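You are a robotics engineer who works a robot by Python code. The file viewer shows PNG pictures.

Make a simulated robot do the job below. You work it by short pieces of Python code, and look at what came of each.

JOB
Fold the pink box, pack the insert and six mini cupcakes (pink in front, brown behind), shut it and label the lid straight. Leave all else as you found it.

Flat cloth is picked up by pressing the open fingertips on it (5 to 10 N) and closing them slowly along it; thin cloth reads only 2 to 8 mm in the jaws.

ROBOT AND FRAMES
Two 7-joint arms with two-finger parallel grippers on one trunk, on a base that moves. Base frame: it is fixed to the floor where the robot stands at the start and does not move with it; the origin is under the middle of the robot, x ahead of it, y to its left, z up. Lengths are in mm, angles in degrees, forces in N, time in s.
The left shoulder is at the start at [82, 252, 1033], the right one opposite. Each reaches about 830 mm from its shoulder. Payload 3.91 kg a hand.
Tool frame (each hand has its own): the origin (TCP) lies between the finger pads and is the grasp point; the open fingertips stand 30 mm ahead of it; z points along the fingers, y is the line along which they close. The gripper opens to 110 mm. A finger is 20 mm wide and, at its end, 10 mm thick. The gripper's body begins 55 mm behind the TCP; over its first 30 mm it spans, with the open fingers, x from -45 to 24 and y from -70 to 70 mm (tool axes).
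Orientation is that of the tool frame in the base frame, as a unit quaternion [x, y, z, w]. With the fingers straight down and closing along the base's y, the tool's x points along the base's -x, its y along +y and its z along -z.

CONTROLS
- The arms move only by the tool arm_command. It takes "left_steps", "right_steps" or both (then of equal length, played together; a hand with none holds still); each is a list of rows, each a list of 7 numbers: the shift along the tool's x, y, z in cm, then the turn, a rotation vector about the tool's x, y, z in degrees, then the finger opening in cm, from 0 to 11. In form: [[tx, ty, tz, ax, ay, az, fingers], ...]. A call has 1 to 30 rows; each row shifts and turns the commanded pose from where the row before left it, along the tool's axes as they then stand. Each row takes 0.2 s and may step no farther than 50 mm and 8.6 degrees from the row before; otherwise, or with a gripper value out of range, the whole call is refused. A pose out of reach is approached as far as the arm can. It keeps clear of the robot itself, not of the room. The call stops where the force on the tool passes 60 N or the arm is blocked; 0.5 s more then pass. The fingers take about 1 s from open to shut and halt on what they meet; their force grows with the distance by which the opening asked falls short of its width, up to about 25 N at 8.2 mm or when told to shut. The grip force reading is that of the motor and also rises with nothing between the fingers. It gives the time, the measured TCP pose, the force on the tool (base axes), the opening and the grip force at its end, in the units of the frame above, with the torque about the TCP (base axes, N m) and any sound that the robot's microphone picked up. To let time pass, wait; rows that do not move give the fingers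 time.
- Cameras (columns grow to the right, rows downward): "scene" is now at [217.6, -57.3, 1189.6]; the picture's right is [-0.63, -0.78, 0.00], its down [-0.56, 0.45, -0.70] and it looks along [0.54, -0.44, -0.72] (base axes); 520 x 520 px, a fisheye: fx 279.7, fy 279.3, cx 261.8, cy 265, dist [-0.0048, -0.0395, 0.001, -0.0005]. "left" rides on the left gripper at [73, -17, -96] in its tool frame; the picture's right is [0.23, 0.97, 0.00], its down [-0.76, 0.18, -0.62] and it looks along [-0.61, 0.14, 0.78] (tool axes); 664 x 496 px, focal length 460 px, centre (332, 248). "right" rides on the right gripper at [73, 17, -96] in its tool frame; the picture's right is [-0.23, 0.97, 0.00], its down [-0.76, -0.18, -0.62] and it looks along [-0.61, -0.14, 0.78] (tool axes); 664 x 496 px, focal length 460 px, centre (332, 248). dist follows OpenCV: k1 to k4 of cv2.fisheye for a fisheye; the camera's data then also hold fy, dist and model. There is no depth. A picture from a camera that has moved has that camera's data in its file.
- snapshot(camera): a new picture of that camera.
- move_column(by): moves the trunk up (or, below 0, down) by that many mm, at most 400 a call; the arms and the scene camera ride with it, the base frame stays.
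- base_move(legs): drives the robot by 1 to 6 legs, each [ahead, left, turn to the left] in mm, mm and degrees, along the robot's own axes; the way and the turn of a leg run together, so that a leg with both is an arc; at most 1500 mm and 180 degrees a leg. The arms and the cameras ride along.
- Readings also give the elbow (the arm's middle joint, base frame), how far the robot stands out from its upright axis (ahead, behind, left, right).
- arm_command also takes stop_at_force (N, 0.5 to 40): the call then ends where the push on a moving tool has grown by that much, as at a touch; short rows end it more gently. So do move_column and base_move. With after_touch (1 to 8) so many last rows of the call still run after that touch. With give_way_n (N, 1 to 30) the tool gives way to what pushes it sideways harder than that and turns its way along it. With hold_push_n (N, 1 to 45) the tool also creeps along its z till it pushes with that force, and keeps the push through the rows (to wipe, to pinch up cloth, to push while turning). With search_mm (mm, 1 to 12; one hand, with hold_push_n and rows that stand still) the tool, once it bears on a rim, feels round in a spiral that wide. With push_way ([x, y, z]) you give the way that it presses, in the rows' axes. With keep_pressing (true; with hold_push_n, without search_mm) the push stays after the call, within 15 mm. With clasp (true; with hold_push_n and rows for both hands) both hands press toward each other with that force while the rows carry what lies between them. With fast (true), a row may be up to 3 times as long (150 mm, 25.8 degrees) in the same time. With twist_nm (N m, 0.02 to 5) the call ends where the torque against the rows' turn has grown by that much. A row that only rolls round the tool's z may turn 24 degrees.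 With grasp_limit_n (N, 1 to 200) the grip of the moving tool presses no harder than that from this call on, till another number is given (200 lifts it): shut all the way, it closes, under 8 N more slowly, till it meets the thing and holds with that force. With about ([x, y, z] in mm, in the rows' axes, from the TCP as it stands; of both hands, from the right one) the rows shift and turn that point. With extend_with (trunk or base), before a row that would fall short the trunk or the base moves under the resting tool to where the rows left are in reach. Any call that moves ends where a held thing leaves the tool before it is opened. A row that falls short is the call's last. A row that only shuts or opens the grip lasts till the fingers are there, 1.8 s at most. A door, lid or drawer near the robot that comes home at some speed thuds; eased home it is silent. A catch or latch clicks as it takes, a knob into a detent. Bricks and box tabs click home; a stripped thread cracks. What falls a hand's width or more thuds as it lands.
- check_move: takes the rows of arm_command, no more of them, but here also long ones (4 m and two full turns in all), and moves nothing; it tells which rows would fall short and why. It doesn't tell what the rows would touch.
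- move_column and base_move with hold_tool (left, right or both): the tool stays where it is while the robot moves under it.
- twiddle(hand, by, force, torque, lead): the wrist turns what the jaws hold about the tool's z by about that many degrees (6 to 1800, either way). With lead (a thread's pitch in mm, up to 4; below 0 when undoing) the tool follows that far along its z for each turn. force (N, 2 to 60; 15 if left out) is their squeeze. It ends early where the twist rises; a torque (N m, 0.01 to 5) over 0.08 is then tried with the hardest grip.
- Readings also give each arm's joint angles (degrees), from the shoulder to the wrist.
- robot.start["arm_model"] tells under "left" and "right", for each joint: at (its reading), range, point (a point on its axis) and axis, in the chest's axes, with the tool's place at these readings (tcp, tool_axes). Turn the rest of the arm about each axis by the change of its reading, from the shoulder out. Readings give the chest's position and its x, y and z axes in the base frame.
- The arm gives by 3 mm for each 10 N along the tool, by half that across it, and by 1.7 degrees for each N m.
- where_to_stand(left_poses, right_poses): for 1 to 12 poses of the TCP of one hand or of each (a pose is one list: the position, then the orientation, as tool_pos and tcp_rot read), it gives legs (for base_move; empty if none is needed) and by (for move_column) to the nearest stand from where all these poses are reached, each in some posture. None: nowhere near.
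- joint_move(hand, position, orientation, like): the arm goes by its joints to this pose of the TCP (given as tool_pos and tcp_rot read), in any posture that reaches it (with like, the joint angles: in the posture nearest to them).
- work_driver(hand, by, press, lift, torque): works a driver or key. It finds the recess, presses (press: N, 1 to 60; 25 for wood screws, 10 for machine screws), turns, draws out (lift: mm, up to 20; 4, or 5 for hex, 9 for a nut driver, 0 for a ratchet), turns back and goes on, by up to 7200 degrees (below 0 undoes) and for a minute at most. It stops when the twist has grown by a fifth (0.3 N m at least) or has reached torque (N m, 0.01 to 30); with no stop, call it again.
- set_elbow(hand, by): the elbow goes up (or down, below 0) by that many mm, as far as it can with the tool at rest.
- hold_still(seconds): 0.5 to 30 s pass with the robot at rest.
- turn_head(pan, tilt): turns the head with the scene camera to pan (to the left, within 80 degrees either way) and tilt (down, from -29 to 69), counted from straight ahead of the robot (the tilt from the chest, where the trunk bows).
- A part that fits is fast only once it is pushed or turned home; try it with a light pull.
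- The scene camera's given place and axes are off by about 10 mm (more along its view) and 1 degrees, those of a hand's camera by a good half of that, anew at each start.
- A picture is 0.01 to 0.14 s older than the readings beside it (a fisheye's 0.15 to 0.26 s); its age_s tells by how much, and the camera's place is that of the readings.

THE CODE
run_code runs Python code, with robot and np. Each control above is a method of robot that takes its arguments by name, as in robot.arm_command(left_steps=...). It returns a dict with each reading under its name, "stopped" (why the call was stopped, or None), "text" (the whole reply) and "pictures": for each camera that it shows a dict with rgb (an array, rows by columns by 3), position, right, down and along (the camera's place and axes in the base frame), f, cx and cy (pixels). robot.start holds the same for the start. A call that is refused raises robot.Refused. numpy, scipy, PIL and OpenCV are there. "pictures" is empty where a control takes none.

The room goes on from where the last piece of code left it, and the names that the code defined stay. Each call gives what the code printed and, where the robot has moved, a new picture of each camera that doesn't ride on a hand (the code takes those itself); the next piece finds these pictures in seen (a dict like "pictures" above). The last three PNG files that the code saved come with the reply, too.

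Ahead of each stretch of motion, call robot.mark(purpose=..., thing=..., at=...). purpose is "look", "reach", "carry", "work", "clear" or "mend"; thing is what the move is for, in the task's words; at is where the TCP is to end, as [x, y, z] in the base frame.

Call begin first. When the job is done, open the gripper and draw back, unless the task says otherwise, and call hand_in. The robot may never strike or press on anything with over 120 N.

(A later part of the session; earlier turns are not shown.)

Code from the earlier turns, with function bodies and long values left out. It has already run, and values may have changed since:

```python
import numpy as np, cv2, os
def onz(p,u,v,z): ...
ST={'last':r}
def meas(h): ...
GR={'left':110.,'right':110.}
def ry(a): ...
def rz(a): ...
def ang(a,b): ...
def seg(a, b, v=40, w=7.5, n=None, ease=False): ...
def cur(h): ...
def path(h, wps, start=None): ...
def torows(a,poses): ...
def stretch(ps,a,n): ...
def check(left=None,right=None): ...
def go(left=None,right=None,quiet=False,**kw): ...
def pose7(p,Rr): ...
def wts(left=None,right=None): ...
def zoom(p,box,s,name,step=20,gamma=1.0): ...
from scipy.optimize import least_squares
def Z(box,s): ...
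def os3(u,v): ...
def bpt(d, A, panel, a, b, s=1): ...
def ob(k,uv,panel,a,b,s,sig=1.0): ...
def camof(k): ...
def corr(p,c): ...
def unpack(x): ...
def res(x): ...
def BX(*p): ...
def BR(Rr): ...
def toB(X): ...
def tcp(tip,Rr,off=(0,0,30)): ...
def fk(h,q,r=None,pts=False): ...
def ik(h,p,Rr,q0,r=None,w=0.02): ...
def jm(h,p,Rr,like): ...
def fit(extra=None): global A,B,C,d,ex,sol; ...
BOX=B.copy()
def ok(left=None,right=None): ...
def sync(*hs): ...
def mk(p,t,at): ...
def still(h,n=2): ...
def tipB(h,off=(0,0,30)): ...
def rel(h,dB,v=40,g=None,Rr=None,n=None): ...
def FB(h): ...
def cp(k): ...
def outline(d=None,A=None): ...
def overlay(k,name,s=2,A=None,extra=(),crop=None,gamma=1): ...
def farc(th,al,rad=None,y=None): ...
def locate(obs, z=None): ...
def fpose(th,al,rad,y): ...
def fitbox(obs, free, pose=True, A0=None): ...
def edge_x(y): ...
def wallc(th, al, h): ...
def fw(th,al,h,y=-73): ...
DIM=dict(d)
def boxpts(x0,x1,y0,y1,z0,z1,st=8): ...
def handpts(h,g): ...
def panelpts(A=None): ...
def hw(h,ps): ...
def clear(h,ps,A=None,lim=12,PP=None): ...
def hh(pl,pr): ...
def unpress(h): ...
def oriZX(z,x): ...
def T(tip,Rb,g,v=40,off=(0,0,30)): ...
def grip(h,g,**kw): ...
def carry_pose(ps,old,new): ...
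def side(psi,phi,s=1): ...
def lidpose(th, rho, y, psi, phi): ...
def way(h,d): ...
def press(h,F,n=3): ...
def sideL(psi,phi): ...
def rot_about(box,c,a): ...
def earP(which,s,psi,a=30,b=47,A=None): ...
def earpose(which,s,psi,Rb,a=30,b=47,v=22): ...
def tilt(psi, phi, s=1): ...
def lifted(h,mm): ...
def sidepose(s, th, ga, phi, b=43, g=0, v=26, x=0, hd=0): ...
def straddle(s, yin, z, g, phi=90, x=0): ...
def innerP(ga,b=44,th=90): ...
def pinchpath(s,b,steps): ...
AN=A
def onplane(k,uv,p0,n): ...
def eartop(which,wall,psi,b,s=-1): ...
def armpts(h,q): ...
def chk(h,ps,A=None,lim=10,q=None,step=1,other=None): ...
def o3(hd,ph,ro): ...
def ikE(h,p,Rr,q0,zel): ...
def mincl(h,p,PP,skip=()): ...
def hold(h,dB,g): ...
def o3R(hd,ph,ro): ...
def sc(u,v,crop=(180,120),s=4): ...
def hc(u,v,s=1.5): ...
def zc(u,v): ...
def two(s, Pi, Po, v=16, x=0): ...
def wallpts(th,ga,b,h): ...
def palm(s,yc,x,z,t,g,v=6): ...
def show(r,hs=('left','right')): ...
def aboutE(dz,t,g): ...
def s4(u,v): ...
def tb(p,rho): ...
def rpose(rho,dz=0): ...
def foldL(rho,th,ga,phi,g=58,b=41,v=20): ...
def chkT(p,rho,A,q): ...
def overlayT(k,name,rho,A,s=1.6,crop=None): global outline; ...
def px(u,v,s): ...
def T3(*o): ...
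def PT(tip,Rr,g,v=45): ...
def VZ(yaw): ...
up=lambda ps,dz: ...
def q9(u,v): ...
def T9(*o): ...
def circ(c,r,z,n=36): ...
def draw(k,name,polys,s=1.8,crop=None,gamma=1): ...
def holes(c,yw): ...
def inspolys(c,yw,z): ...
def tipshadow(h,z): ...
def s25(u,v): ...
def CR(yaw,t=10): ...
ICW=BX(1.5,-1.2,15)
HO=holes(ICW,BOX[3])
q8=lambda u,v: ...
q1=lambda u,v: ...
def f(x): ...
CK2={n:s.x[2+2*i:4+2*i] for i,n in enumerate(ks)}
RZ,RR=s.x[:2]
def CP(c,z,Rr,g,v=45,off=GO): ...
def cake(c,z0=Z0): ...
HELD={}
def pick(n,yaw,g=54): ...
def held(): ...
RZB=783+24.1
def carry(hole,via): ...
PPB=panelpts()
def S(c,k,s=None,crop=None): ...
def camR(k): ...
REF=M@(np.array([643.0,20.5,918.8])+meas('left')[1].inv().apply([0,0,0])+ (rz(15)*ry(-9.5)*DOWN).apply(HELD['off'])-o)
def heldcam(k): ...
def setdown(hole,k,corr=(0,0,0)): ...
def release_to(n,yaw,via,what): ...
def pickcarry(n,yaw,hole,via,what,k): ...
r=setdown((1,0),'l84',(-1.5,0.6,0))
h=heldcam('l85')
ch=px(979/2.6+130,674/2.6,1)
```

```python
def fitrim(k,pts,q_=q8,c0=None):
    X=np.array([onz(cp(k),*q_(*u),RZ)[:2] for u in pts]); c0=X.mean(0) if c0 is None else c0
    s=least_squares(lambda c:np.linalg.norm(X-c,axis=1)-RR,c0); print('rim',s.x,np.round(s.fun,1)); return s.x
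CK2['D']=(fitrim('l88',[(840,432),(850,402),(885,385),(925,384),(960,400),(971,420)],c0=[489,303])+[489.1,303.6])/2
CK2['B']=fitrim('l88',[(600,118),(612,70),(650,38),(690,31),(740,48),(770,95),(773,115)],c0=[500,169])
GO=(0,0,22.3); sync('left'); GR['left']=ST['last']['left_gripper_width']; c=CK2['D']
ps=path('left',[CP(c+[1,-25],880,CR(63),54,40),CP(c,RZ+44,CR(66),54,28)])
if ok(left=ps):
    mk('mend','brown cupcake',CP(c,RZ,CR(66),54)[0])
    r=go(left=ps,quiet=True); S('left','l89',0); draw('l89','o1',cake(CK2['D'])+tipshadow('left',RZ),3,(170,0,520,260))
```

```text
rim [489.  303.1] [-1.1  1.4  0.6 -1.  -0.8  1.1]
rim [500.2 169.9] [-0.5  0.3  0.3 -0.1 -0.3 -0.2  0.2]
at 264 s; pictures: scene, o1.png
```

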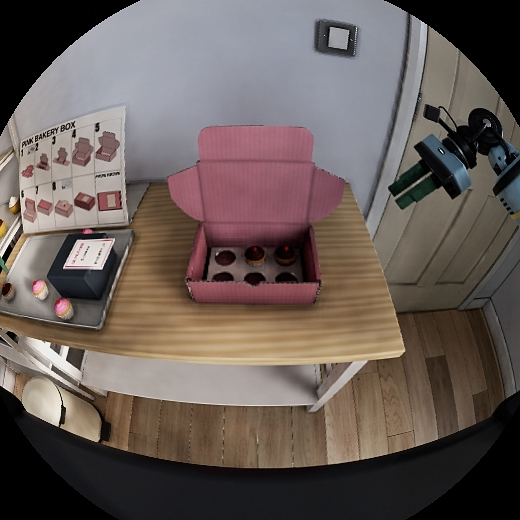

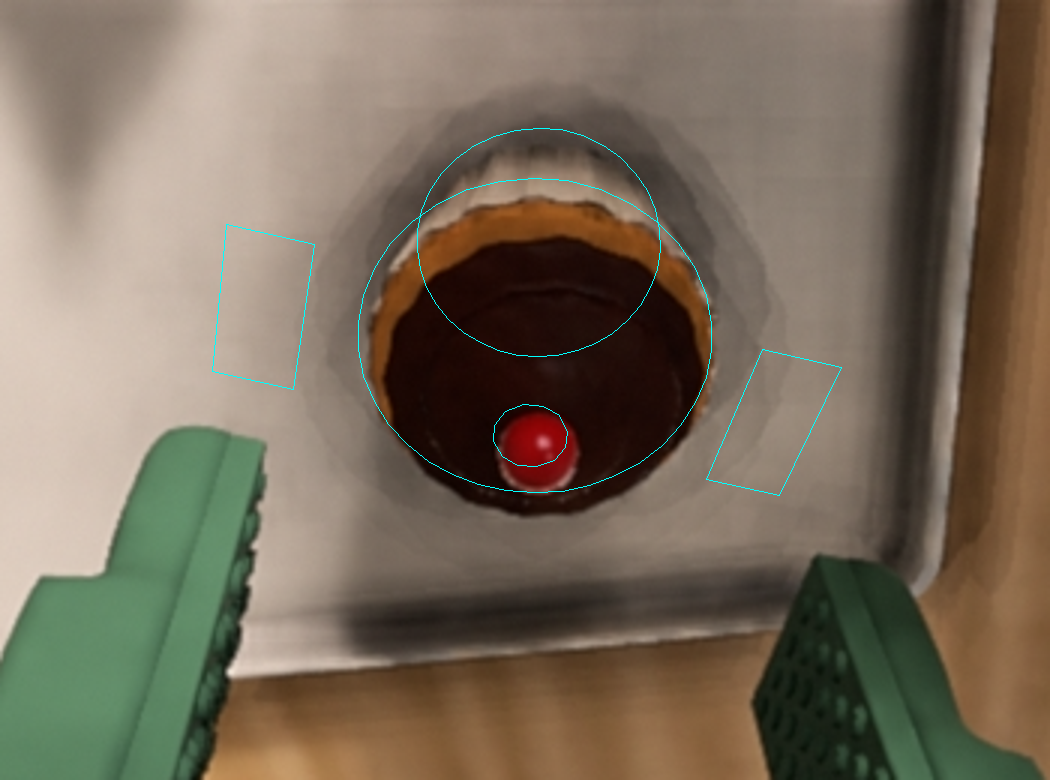

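```python
print(REF,GO,HELD,CK2,HO,RZ,RZB,DIM,AN,BOX)
CK2['D']=np.array([489.4,305.8])
S('left','l90',0); S('scene','s90')
draw('l90','o1',cake(np.array([*CK2['D'],RZ]),783.5),2.0,(100,0,620,400),.7)
```

```text
[  2.9 -12.5 137.1] (0, 0, 22.3) {'off': array([ 0.7,  0. , 25.2]), 'R': Rotation.from_matrix(array([[-0.3, -0.9,  0.1],
                            [-0.9,  0.3,  0.2],
                            [-0.2,  0. , -1. ]]))} {'B': array([500.2, 169.9]), 'F': array([649.3,  22.6]), 'C': array([495.3, 278.2]), 'D': array([489. , 303.3]), 'A': array([454.2,  67.8]), 'E': array([652.4,  87.2])} {(-1, -1): array([ 520.5, -372.5]), (-1, 0): array([ 523.1, -314.7]), (-1, 1): array([ 525.6, -256.9]), (1, -1): array([ 574.5, -374.9]), (1, 0): array([ 577.1, -317.1]), (1, 1): array([ 579.6, -259.3])} 807.5811275299642 807.1 {'D': np.float64(67.37989168480657), 'We': np.float64(105.15626562759715), 'Ws': np.float64(108.14948128922543), 'Hf': np.float64(65.80914408226654), 'Hb': np.float64(66.96412130127635), 'Ho': np.float64(68.28644853666786), 'T': np.float64(7.108399025582297), 'Hi': np.float64(64.80999700002276), 'Do': np.float64(67.3465027764508), 'Di0': np.float64(63.69290781820774), 'Di1': np.float64(60.58052459027175), 'sa': np.float64(35.087122196292356), 'sl': np.float64(13.658314338766184), 'sy': np.float64(101.89626084713187), 'sw': np.float64(2.0), 'E': np.float64(61.747149795693765), 'Ec': np.float64(36.66752581510251), 'Ee': np.float64(48.576922270490236), 'Eh': np.float64(62.014669097415), 'Lw': np.float64(96.8689446453228), 'Ld': np.float64(130.75066757037303), 'Fl': np.float64(57.76337017980108), 'Fa': np.float64(101.18652925071105), 'Fb': np.float64(55.35994477396299), 'nw': np.float64(10.91971428314493)} {'front': 88, 'back': np.float64(87.02056236340039), 'lid':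 np.float64(-1.0876404025547948), 'tuck': 0.0, 'feL': 90, 'feR': 90, 'beL': 90, 'beR': 90, 'outL': 90, 'outR': 90, 'strL': 90, 'strR': 90, 'innL': 90, 'innR': 90, 'flL': 0.0, 'flR': 0} [ 548.6 -314.6  783.    -2.5]
at 264 s; pictures: s90.png, o1.png
```

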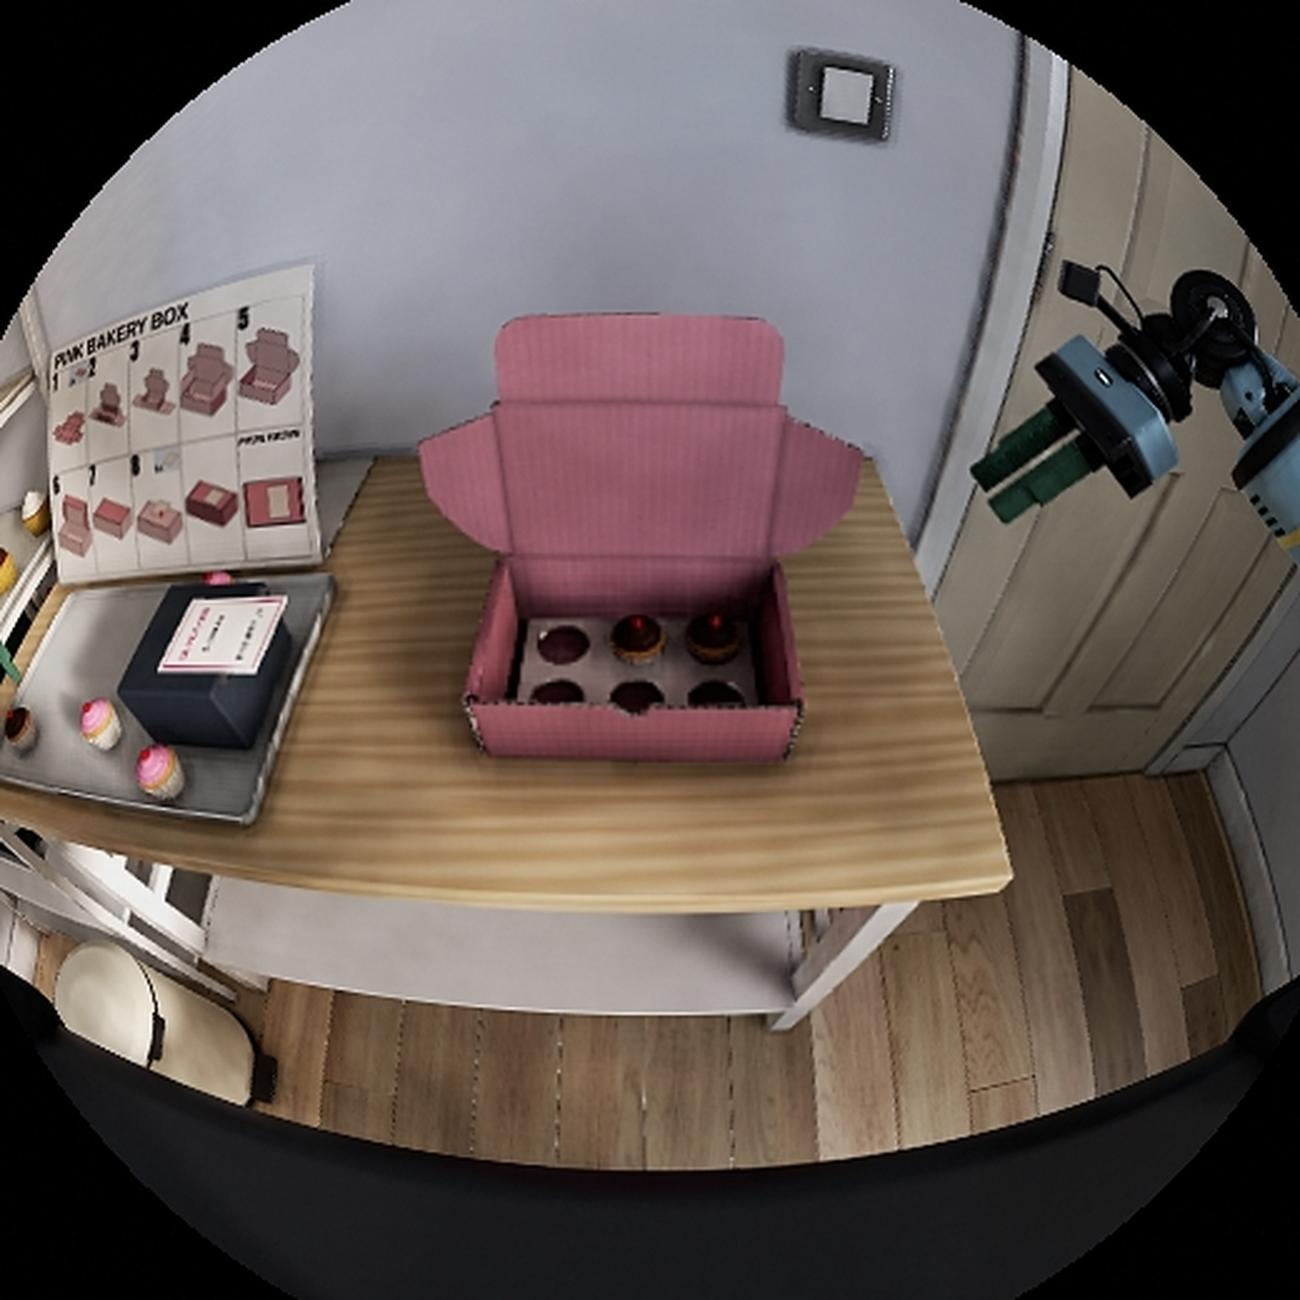

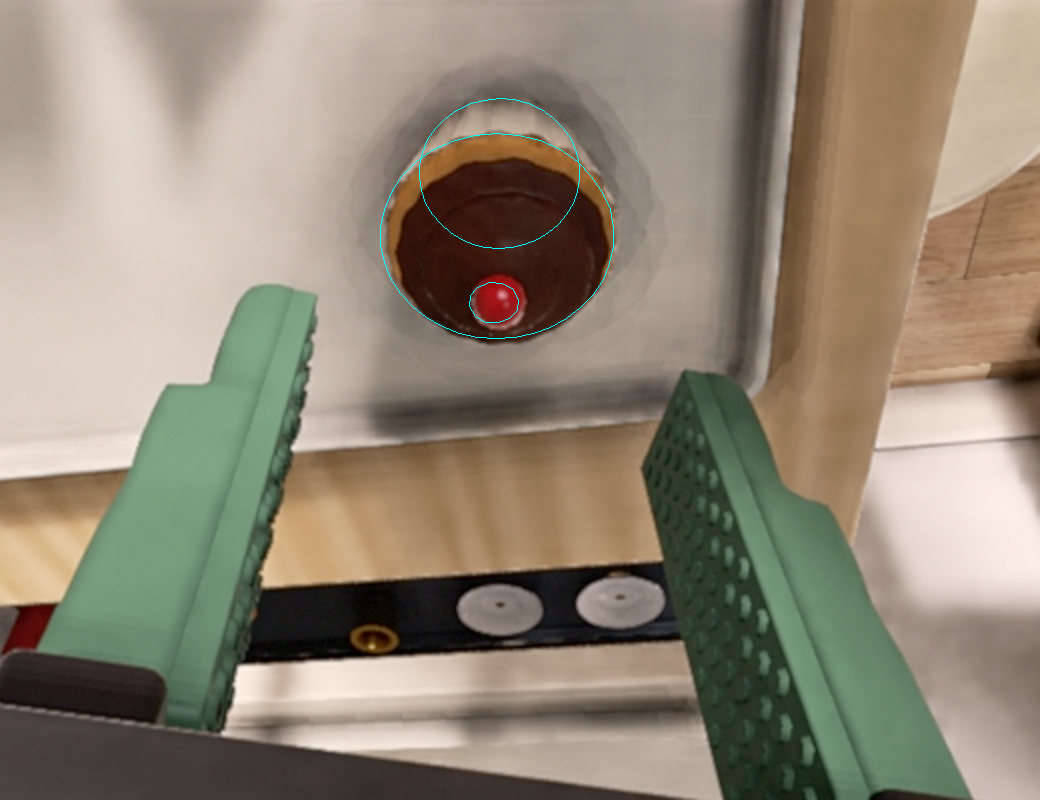

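```python
def CP(c,z,Rr,g,v=45,off=None): return (tcp(np.array([c[0],c[1],z]),Rr,GO if off is None else off),Rr,g,v)
def heldcam(k):
    M,o=camR(k); return o+M.T@(REF-(24.8-HELD['off'][2])*np.array([0,-.62,.78]))
def pick(n,yaw,g=54,lim=6):
    c=CK2[n]; Rr=CR(yaw); sync('left')
    ps=path('left',[CP(c,RZ+14,Rr,g,20),CP(c,RZ,Rr,g,8)])
    if not ok(left=ps): return False
    r=go(left=ps,quiet=True); p,Rm=meas('left'); err=p+Rm.apply(GO)-[*c,RZ]; print('err',err,r['left_wrist_force'])
    if np.linalg.norm(r['left_wrist_force'])>4: return False
    a=cur('left'); d=np.array([0,0,-err[2]]) if err[2]>1.2 else np.zeros(3)
    r=go(left=[(a[0]+d,a[1],0)]*2,grasp_limit_n=lim,quiet=True); p,Rm=meas('left')
    off=Rm.inv().apply(np.array([*c,RZ])-p); print('off',off,'w',r['left_gripper_width'],r['left_gripper_force'],r['stopped']); off[1]=0; HELD['off']=off; HELD['R']=Rm
    return 34<r['left_gripper_width']<46
def carry(hole,via):
    sync('left'); o=HELD['off']; Rr=CR(BOX[3]); c=HO[hole]
    W=[CP(p[:2],p[2],CR(y),0,48,o) for p,y in via]+[CP(c+[-6,10],RZB+88,Rr,0,48,o),CP(c+[-1,0],RZB+55,Rr,0,28,o),CP(c,RZB+22,Rr,0,20,o)]
    ps=path('left',W)
    c_=[clear('left',p,PP=PPB,lim=6) for p in ps[-8:]]; print([{k:v for k,v in x.items() if k!='zmin'} for x in c_])
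    if not ok(left=ps): return False
    r=go(left=ps,quiet=True); print(r['stopped'],r['left_gripper_width'],'err',held()-[*c,RZB+22]); return r['stopped'] is None
CK2['D']=np.array([489.0,305.8])
mk('reach','brown mini cupcake',CP(CK2['D'],RZ,CR(66),54)[0])
print(pick('D',66))
S('left','l91',0); h=heldcam('l91'); print(h)
draw('l91','o1',cake(h,h[2]-24.1),2.0,(100,0,620,400),.7)
```

```text
err [-1.3 -1.3 -0.1] [-1.1, -0.2, 0.1]
off [-1.6 -0.6 22.5] w 41.0 5.3 None
True
[488.4 305.2 810.3]
at 267 s; pictures: scene, o1.png
```

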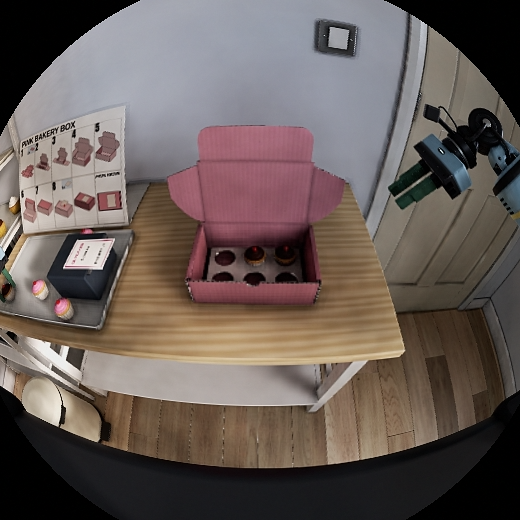

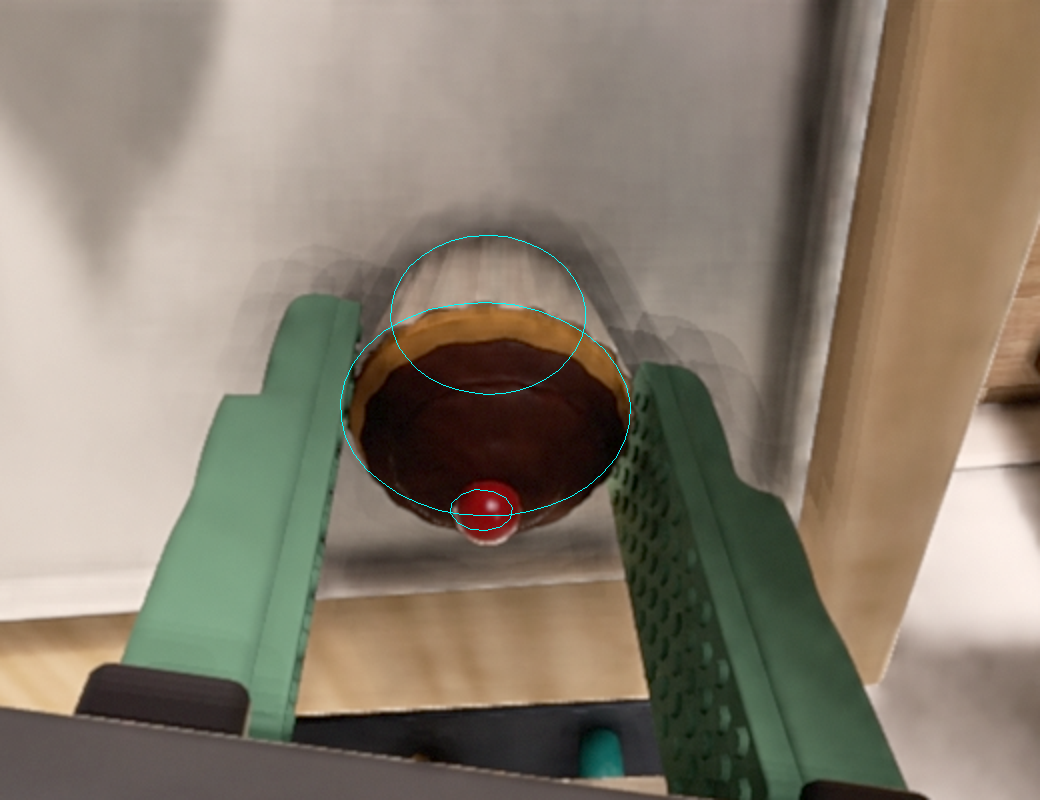

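```python
hole=(1,1); c=CK2['D']
mk('carry','brown mini cupcake',CP(HO[hole],RZB,CR(BOX[3]),0)[0])
okk=carry(hole,[((c[0],c[1],RZ+18),66),((c[0],c[1],RZ+50),66),((500,225,898),58),((525,40,906),30),((555,-160,905),6)])
print(okk)
S('left','l92',0); h=heldcam('l92'); print('cam',h-[*HO[hole],RZB]); draw('l92','o1',cake(h,h[2]-24.1)+inspolys(ICW,BOX[3],798),2.6,(130,0,600,330),.7)
```

```text
[{}, {}, {}, {}, {}, {}, {}, {}]
None 41.0 err [ 0.4  0.1 -1.8]
True
cam [-0.  -0.4 22.1]
at 271 s; pictures: scene, o1.png
```

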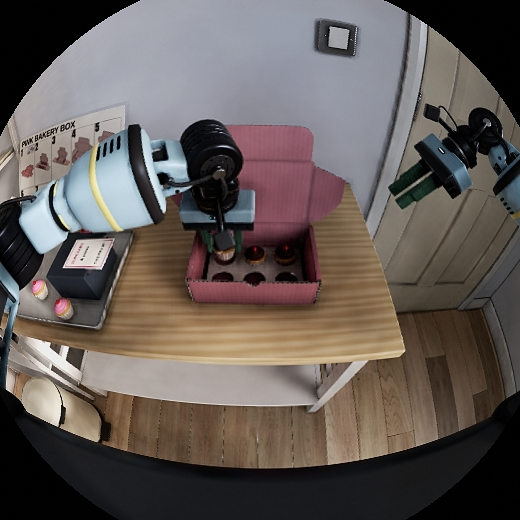

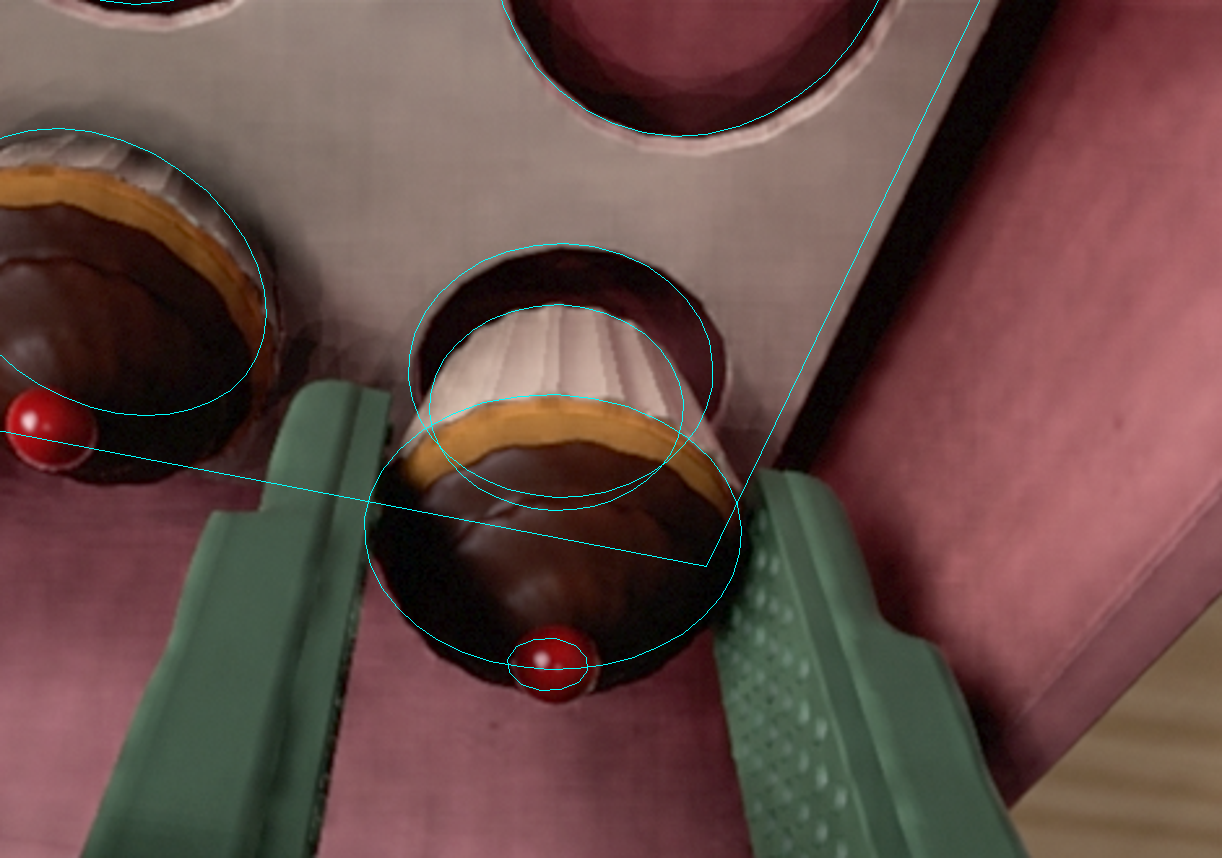

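```python
def setdown(hole,k,corr=(0,0),dz=1.3):
    hc_=heldcam(k); d=np.array([*(HO[hole]-hc_[:2]+corr),RZB+dz-(0.5*held()[2]+0.5*(hc_[2]-2.3))]); sync('left'); a=cur('left'); print('d',d)
    ps=[(a[0]+[d[0],d[1],-2],a[1],0)]; ps+=seg(ps[-1],(a[0]+d,a[1],0),v=5)
    r=go(left=ps,quiet=True); print(r['stopped'],r['left_wrist_force'],r['left_gripper_width'],held()-[*HO[hole],RZB]); return r
r=setdown((1,1),'l92',(0.3,1.0))
S('left','l93',0); h=heldcam('l93'); draw('l93','o1',cake(h,h[2]-24.1)+inspolys(ICW,BOX[3],798),2.0,(130,0,600,330),.7)
```

```text
d [  0.3   1.4 -18.7]
None [-0.4, 0.0, 0.4] 41.0 [0.9 0.9 2. ]
at 272 s; pictures: scene, o1.png
```

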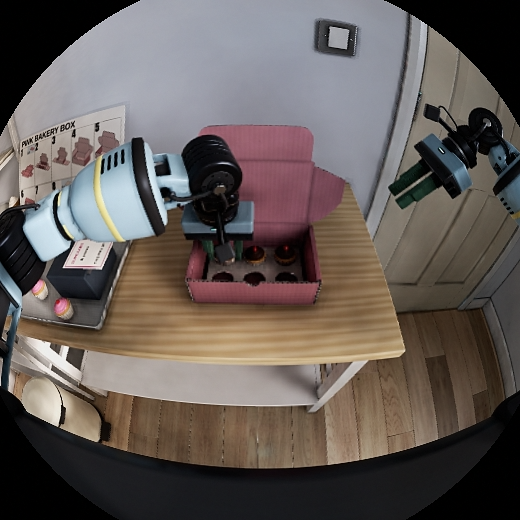

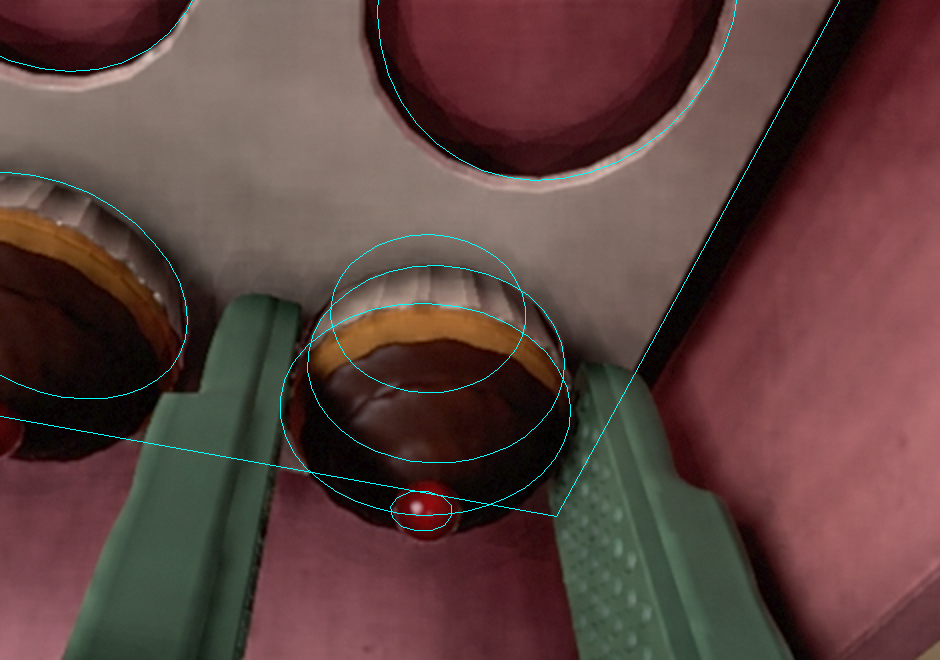

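```python
mk('clear','brown mini cupcake',cur('left')[0]+[0,0,60])
print(release_to('E',18,[((558,-150,908),3),((608,-45,905),10),((646,60,890),17)],'pink mini cupcake'))
S('left','l94',0); S('scene','s94',3,(130,110,390,330))
draw('l94','o1',cake(np.array([*CK2['E'],RZ]),783.5),2.0,(100,0,620,400),.7)
```

```text
None [328.6, 176.9, 1026.7] [120.7, 51.1, -80.8, 73.8, -100.2, 88.6, -137.6]
True
at 276 s; pictures: scene, s94.png, o1.png
```

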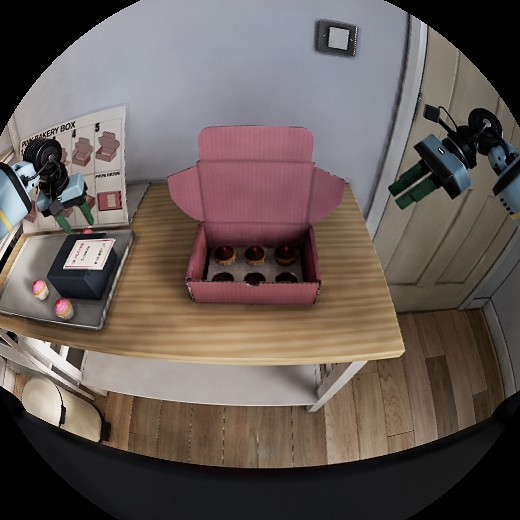

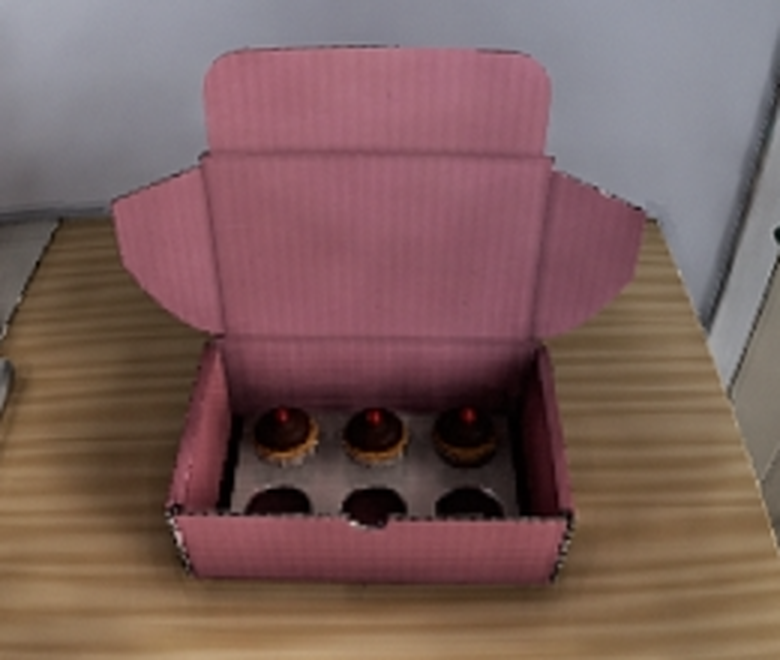

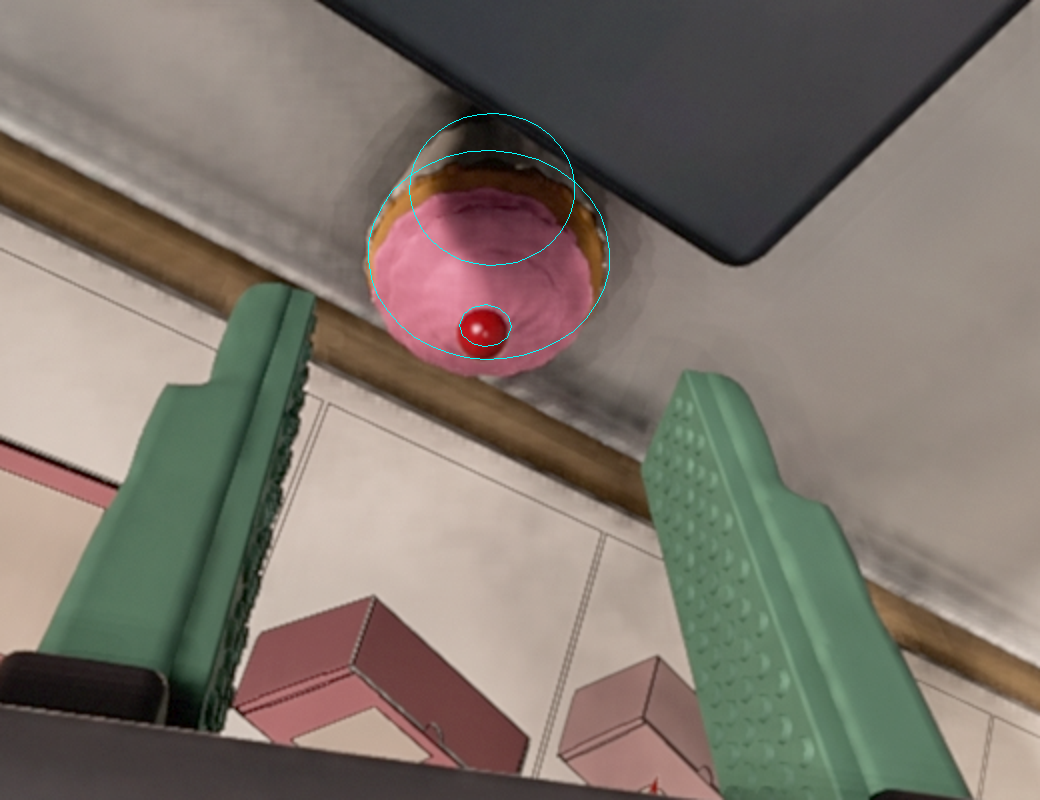

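```python
CK2['E']=CK2['E']+rz(18).apply([1.8,-0.3,0])[:2]
print(pickcarry('E',18,(-1,-1),[((648,60,895),17),((608,-45,905),10),((556,-160,905),3),((530,-290,902),-2)],'pink mini cupcake','l95'))
```

```text
err [ 0.9 -0.8  1.7] [0.0, -0.8, -0.1]
off [-0.5  1.2 22.6] w 42.1 0.4 None
[{}, {}, {}, {}, {}, {}, {}, {}]
None 41.3 err [-0.7  1.3  0.2]
cam [-0.9  1.8 23.4]
True
at 283 s; pictures: scene, o1.png
```

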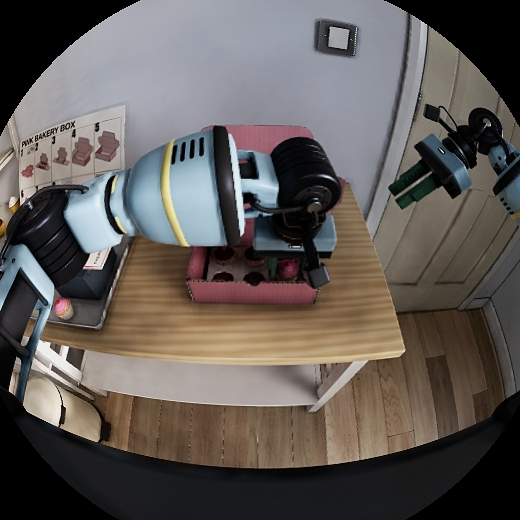

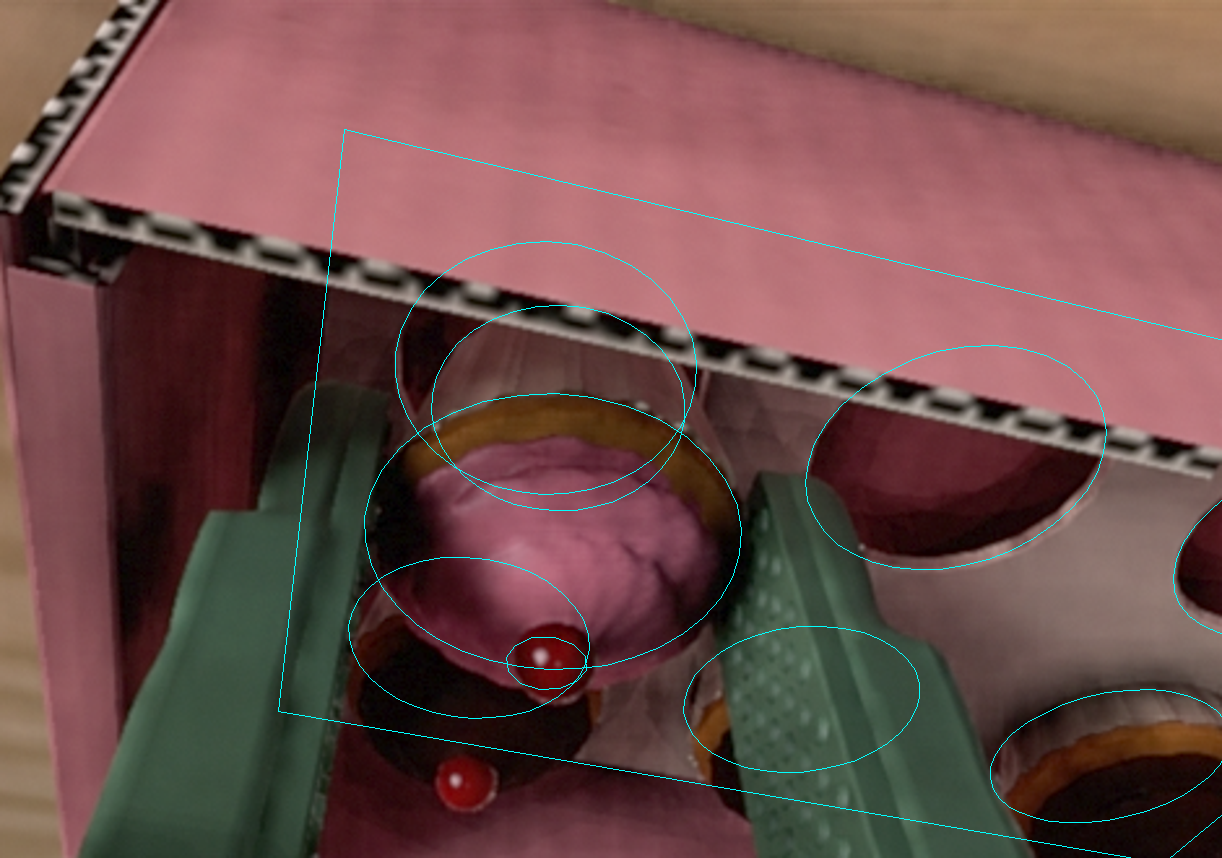

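```python
r=setdown((-1,-1),'l95',(0,0.3))
S('left','l96',0); h=heldcam('l96'); draw('l96','o1',cake(h,h[2]-24.1)+inspolys(ICW,BOX[3],798),2.0,(130,0,600,330),.6)
print(r['left_gripper_force'])
```

```text
d [  0.9  -1.5 -20.3]
None [0.0, 0.7, 0.3] 41.3 [0.1 0.9 1.8]
5.7
at 284 s; pictures: scene, o1.png
```

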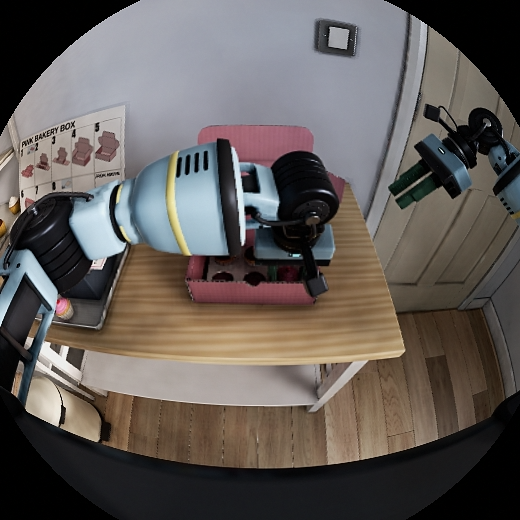

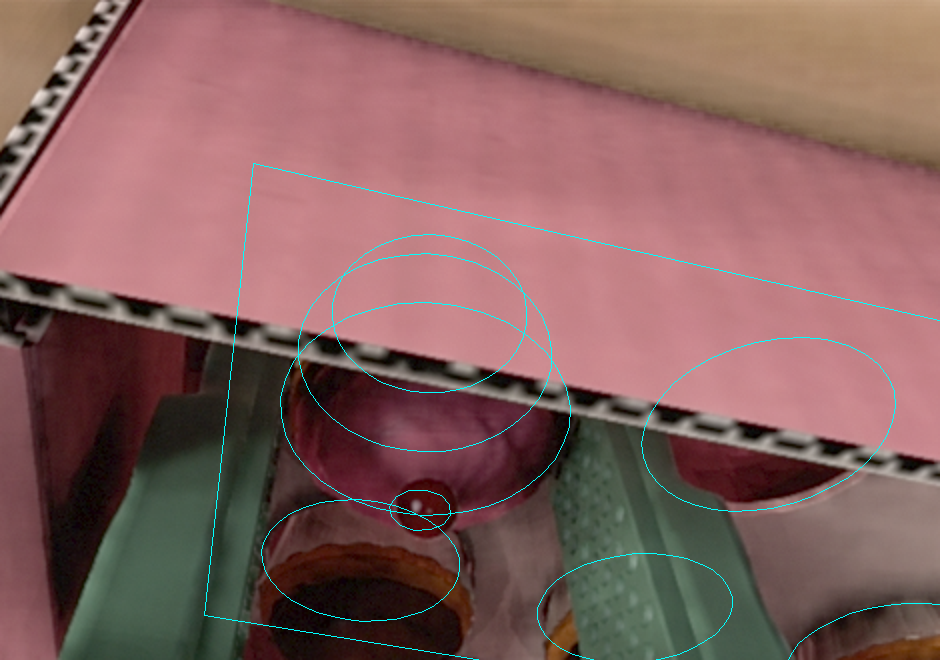

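```python
mk('clear','pink mini cupcake',cur('left')[0]+[0,0,60])
print(release_to('A',12,[((492,-190,903),3),((462,-30,888),10)],'pink mini cupcake'))
S('left','l97',0); S('scene','s97',3,(130,110,390,330))
draw('l97','o1',cake(np.array([*CK2['A'],RZ]),783.5),2.0,(100,0,620,400),.7)
```

```text
None [189.9, 265.0, 1030.4] [117.8, 78.8, -78.5, 124.4, -96.4, 90.3, -120.6]
True
at 289 s; pictures: scene, s97.png, o1.png
```

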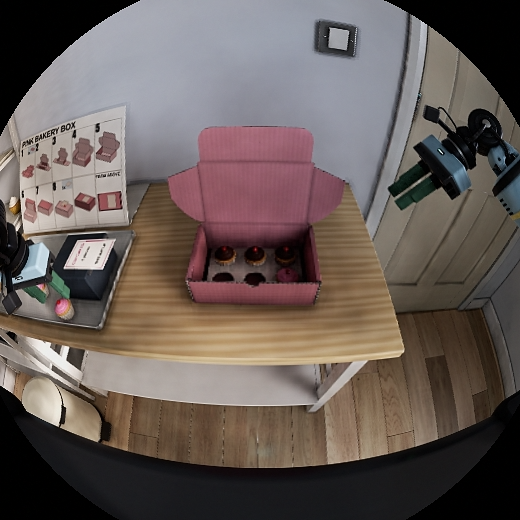

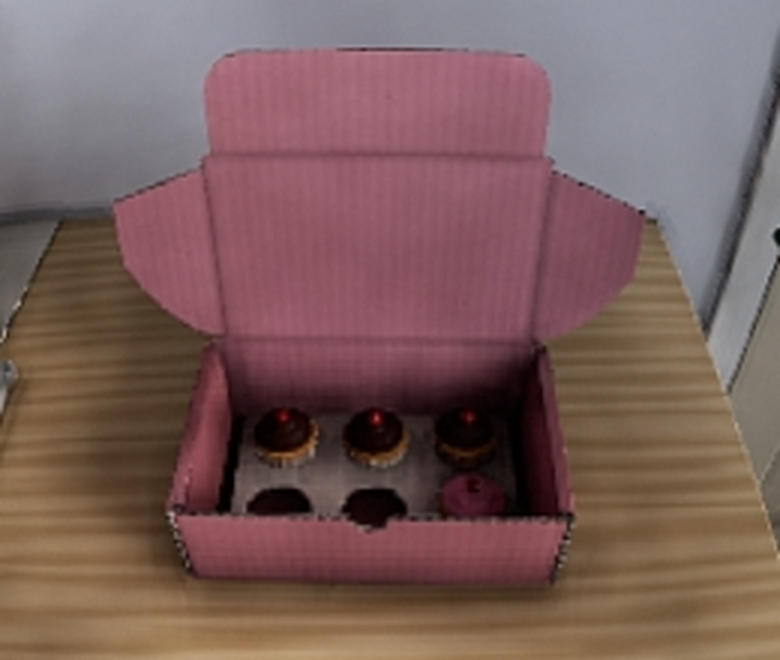

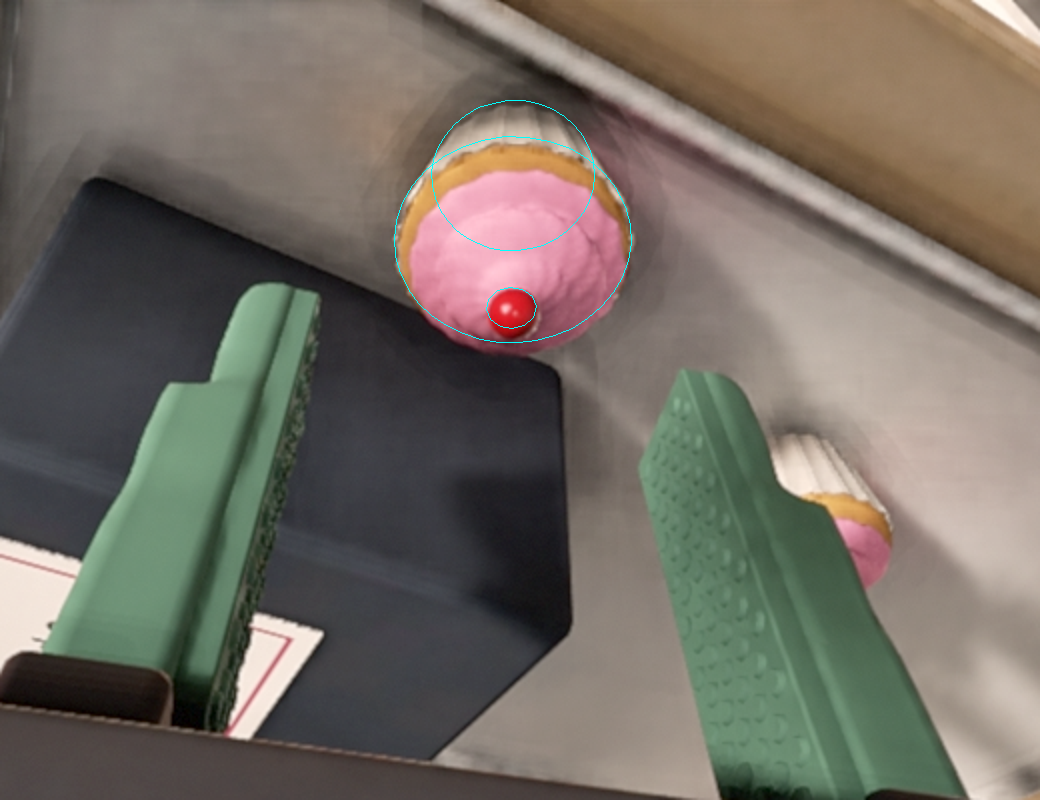

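```python
def pick(n,yaw,g=54,lim=6):
    c=CK2[n]; Rr=CR(yaw); sync('left')
    ps=path('left',[CP(c,RZ+14,Rr,g,20),CP(c,RZ,Rr,g,8)])
    if not ok(left=ps): return False
    r=go(left=ps,quiet=True); p,Rm=meas('left'); err=p+Rm.apply(GO)-[*c,RZ]; print('err',err,r['left_wrist_force'])
    if np.linalg.norm(r['left_wrist_force'])>4: return False
    a=cur('left'); d=np.array([0,0,-err[2]]) if err[2]>1.2 else np.zeros(3)
    r=go(left=[(a[0]+d,a[1],0)]*3,grasp_limit_n=lim,quiet=True)
    if r['left_gripper_force']<4: r=go(left=still('left',1),quiet=True)
    p,Rm=meas('left')
    off=Rm.inv().apply(np.array([*c,RZ])-p); print('off',off,'w',r['left_gripper_width'],r['left_gripper_force'],r['stopped']); off[1]=0; HELD['off']=off; HELD['R']=Rm
    return 34<r['left_gripper_width']<46
CK2['A']=CK2['A']+rz(12).apply([0.7,0,0])[:2]
print(pickcarry('A',12,(-1,0),[((460,-30,888),10),((488,-175,903),3)],'pink mini cupcake','l98'))
```

```text
err [-0.4  1.5  0.2] [0.3, 0.3, 0.0]
off [-0.1 -1.6 22.5] w 41.1 6.0 None
[{}, {}, {}, {}, {}, {}, {}, {}]
None 41.1 err [-1.5 -0.3 -1.7]
cam [-0.3 -1.9 22.7]
True
at 295 s; pictures: scene, o1.png
```

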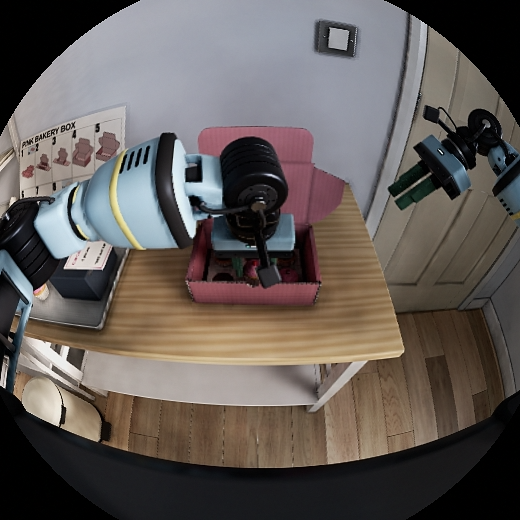

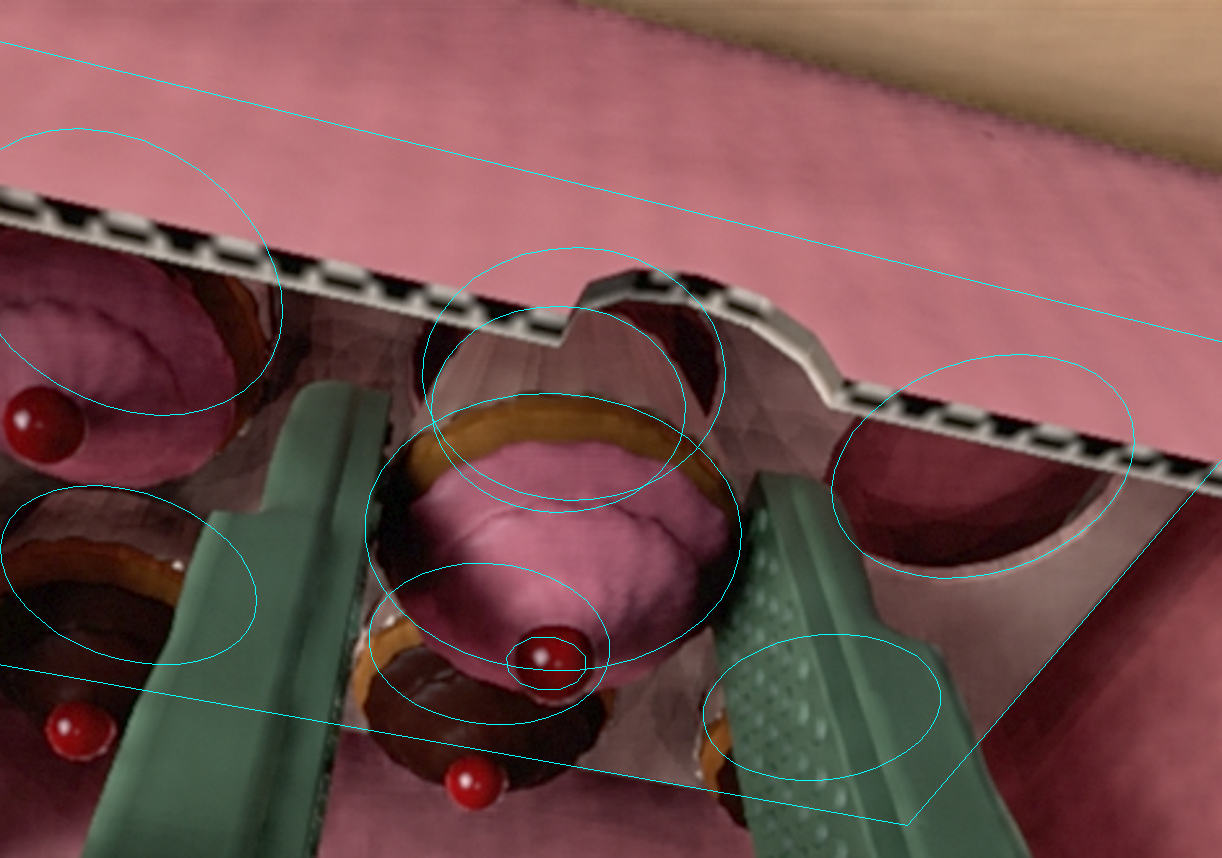

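```python
r=setdown((-1,0),'l98',(0,-1.4))
S('left','l99',0); h=heldcam('l99'); draw('l99','o2',cake(h,h[2]-24.1)+inspolys(ICW,BOX[3],798),1.6,(130,0,600,330),.6)
if np.linalg.norm(r['left_wrist_force'])<2 and r['stopped'] is None:
    mk('clear','pink mini cupcake',cur('left')[0]+[0,0,60])
    print(release_to('B',58,[((512,-130,908),15),((502,60,905),40),((499,150,890),55)],'pink mini cupcake'))
    S('left','l100',0); S('scene','s100',3,(130,110,390,330))
    draw('l100','o1',cake(np.array([*CK2['B'],RZ]),783.5),2.0,(100,0,620,400),.7)
```

```text
d [  0.3   0.5 -19. ]
None [-0.5, 1.1, -0.2] 41.1 [-0.3  1.3  1.7]
None [205.5, 262.1, 1031.9] [117.7, 77.1, -78.4, 104.0, -100.0, 95.7, -93.8]
True
at 301 s; pictures: scene, o2.png, s100.png, o1.png
```

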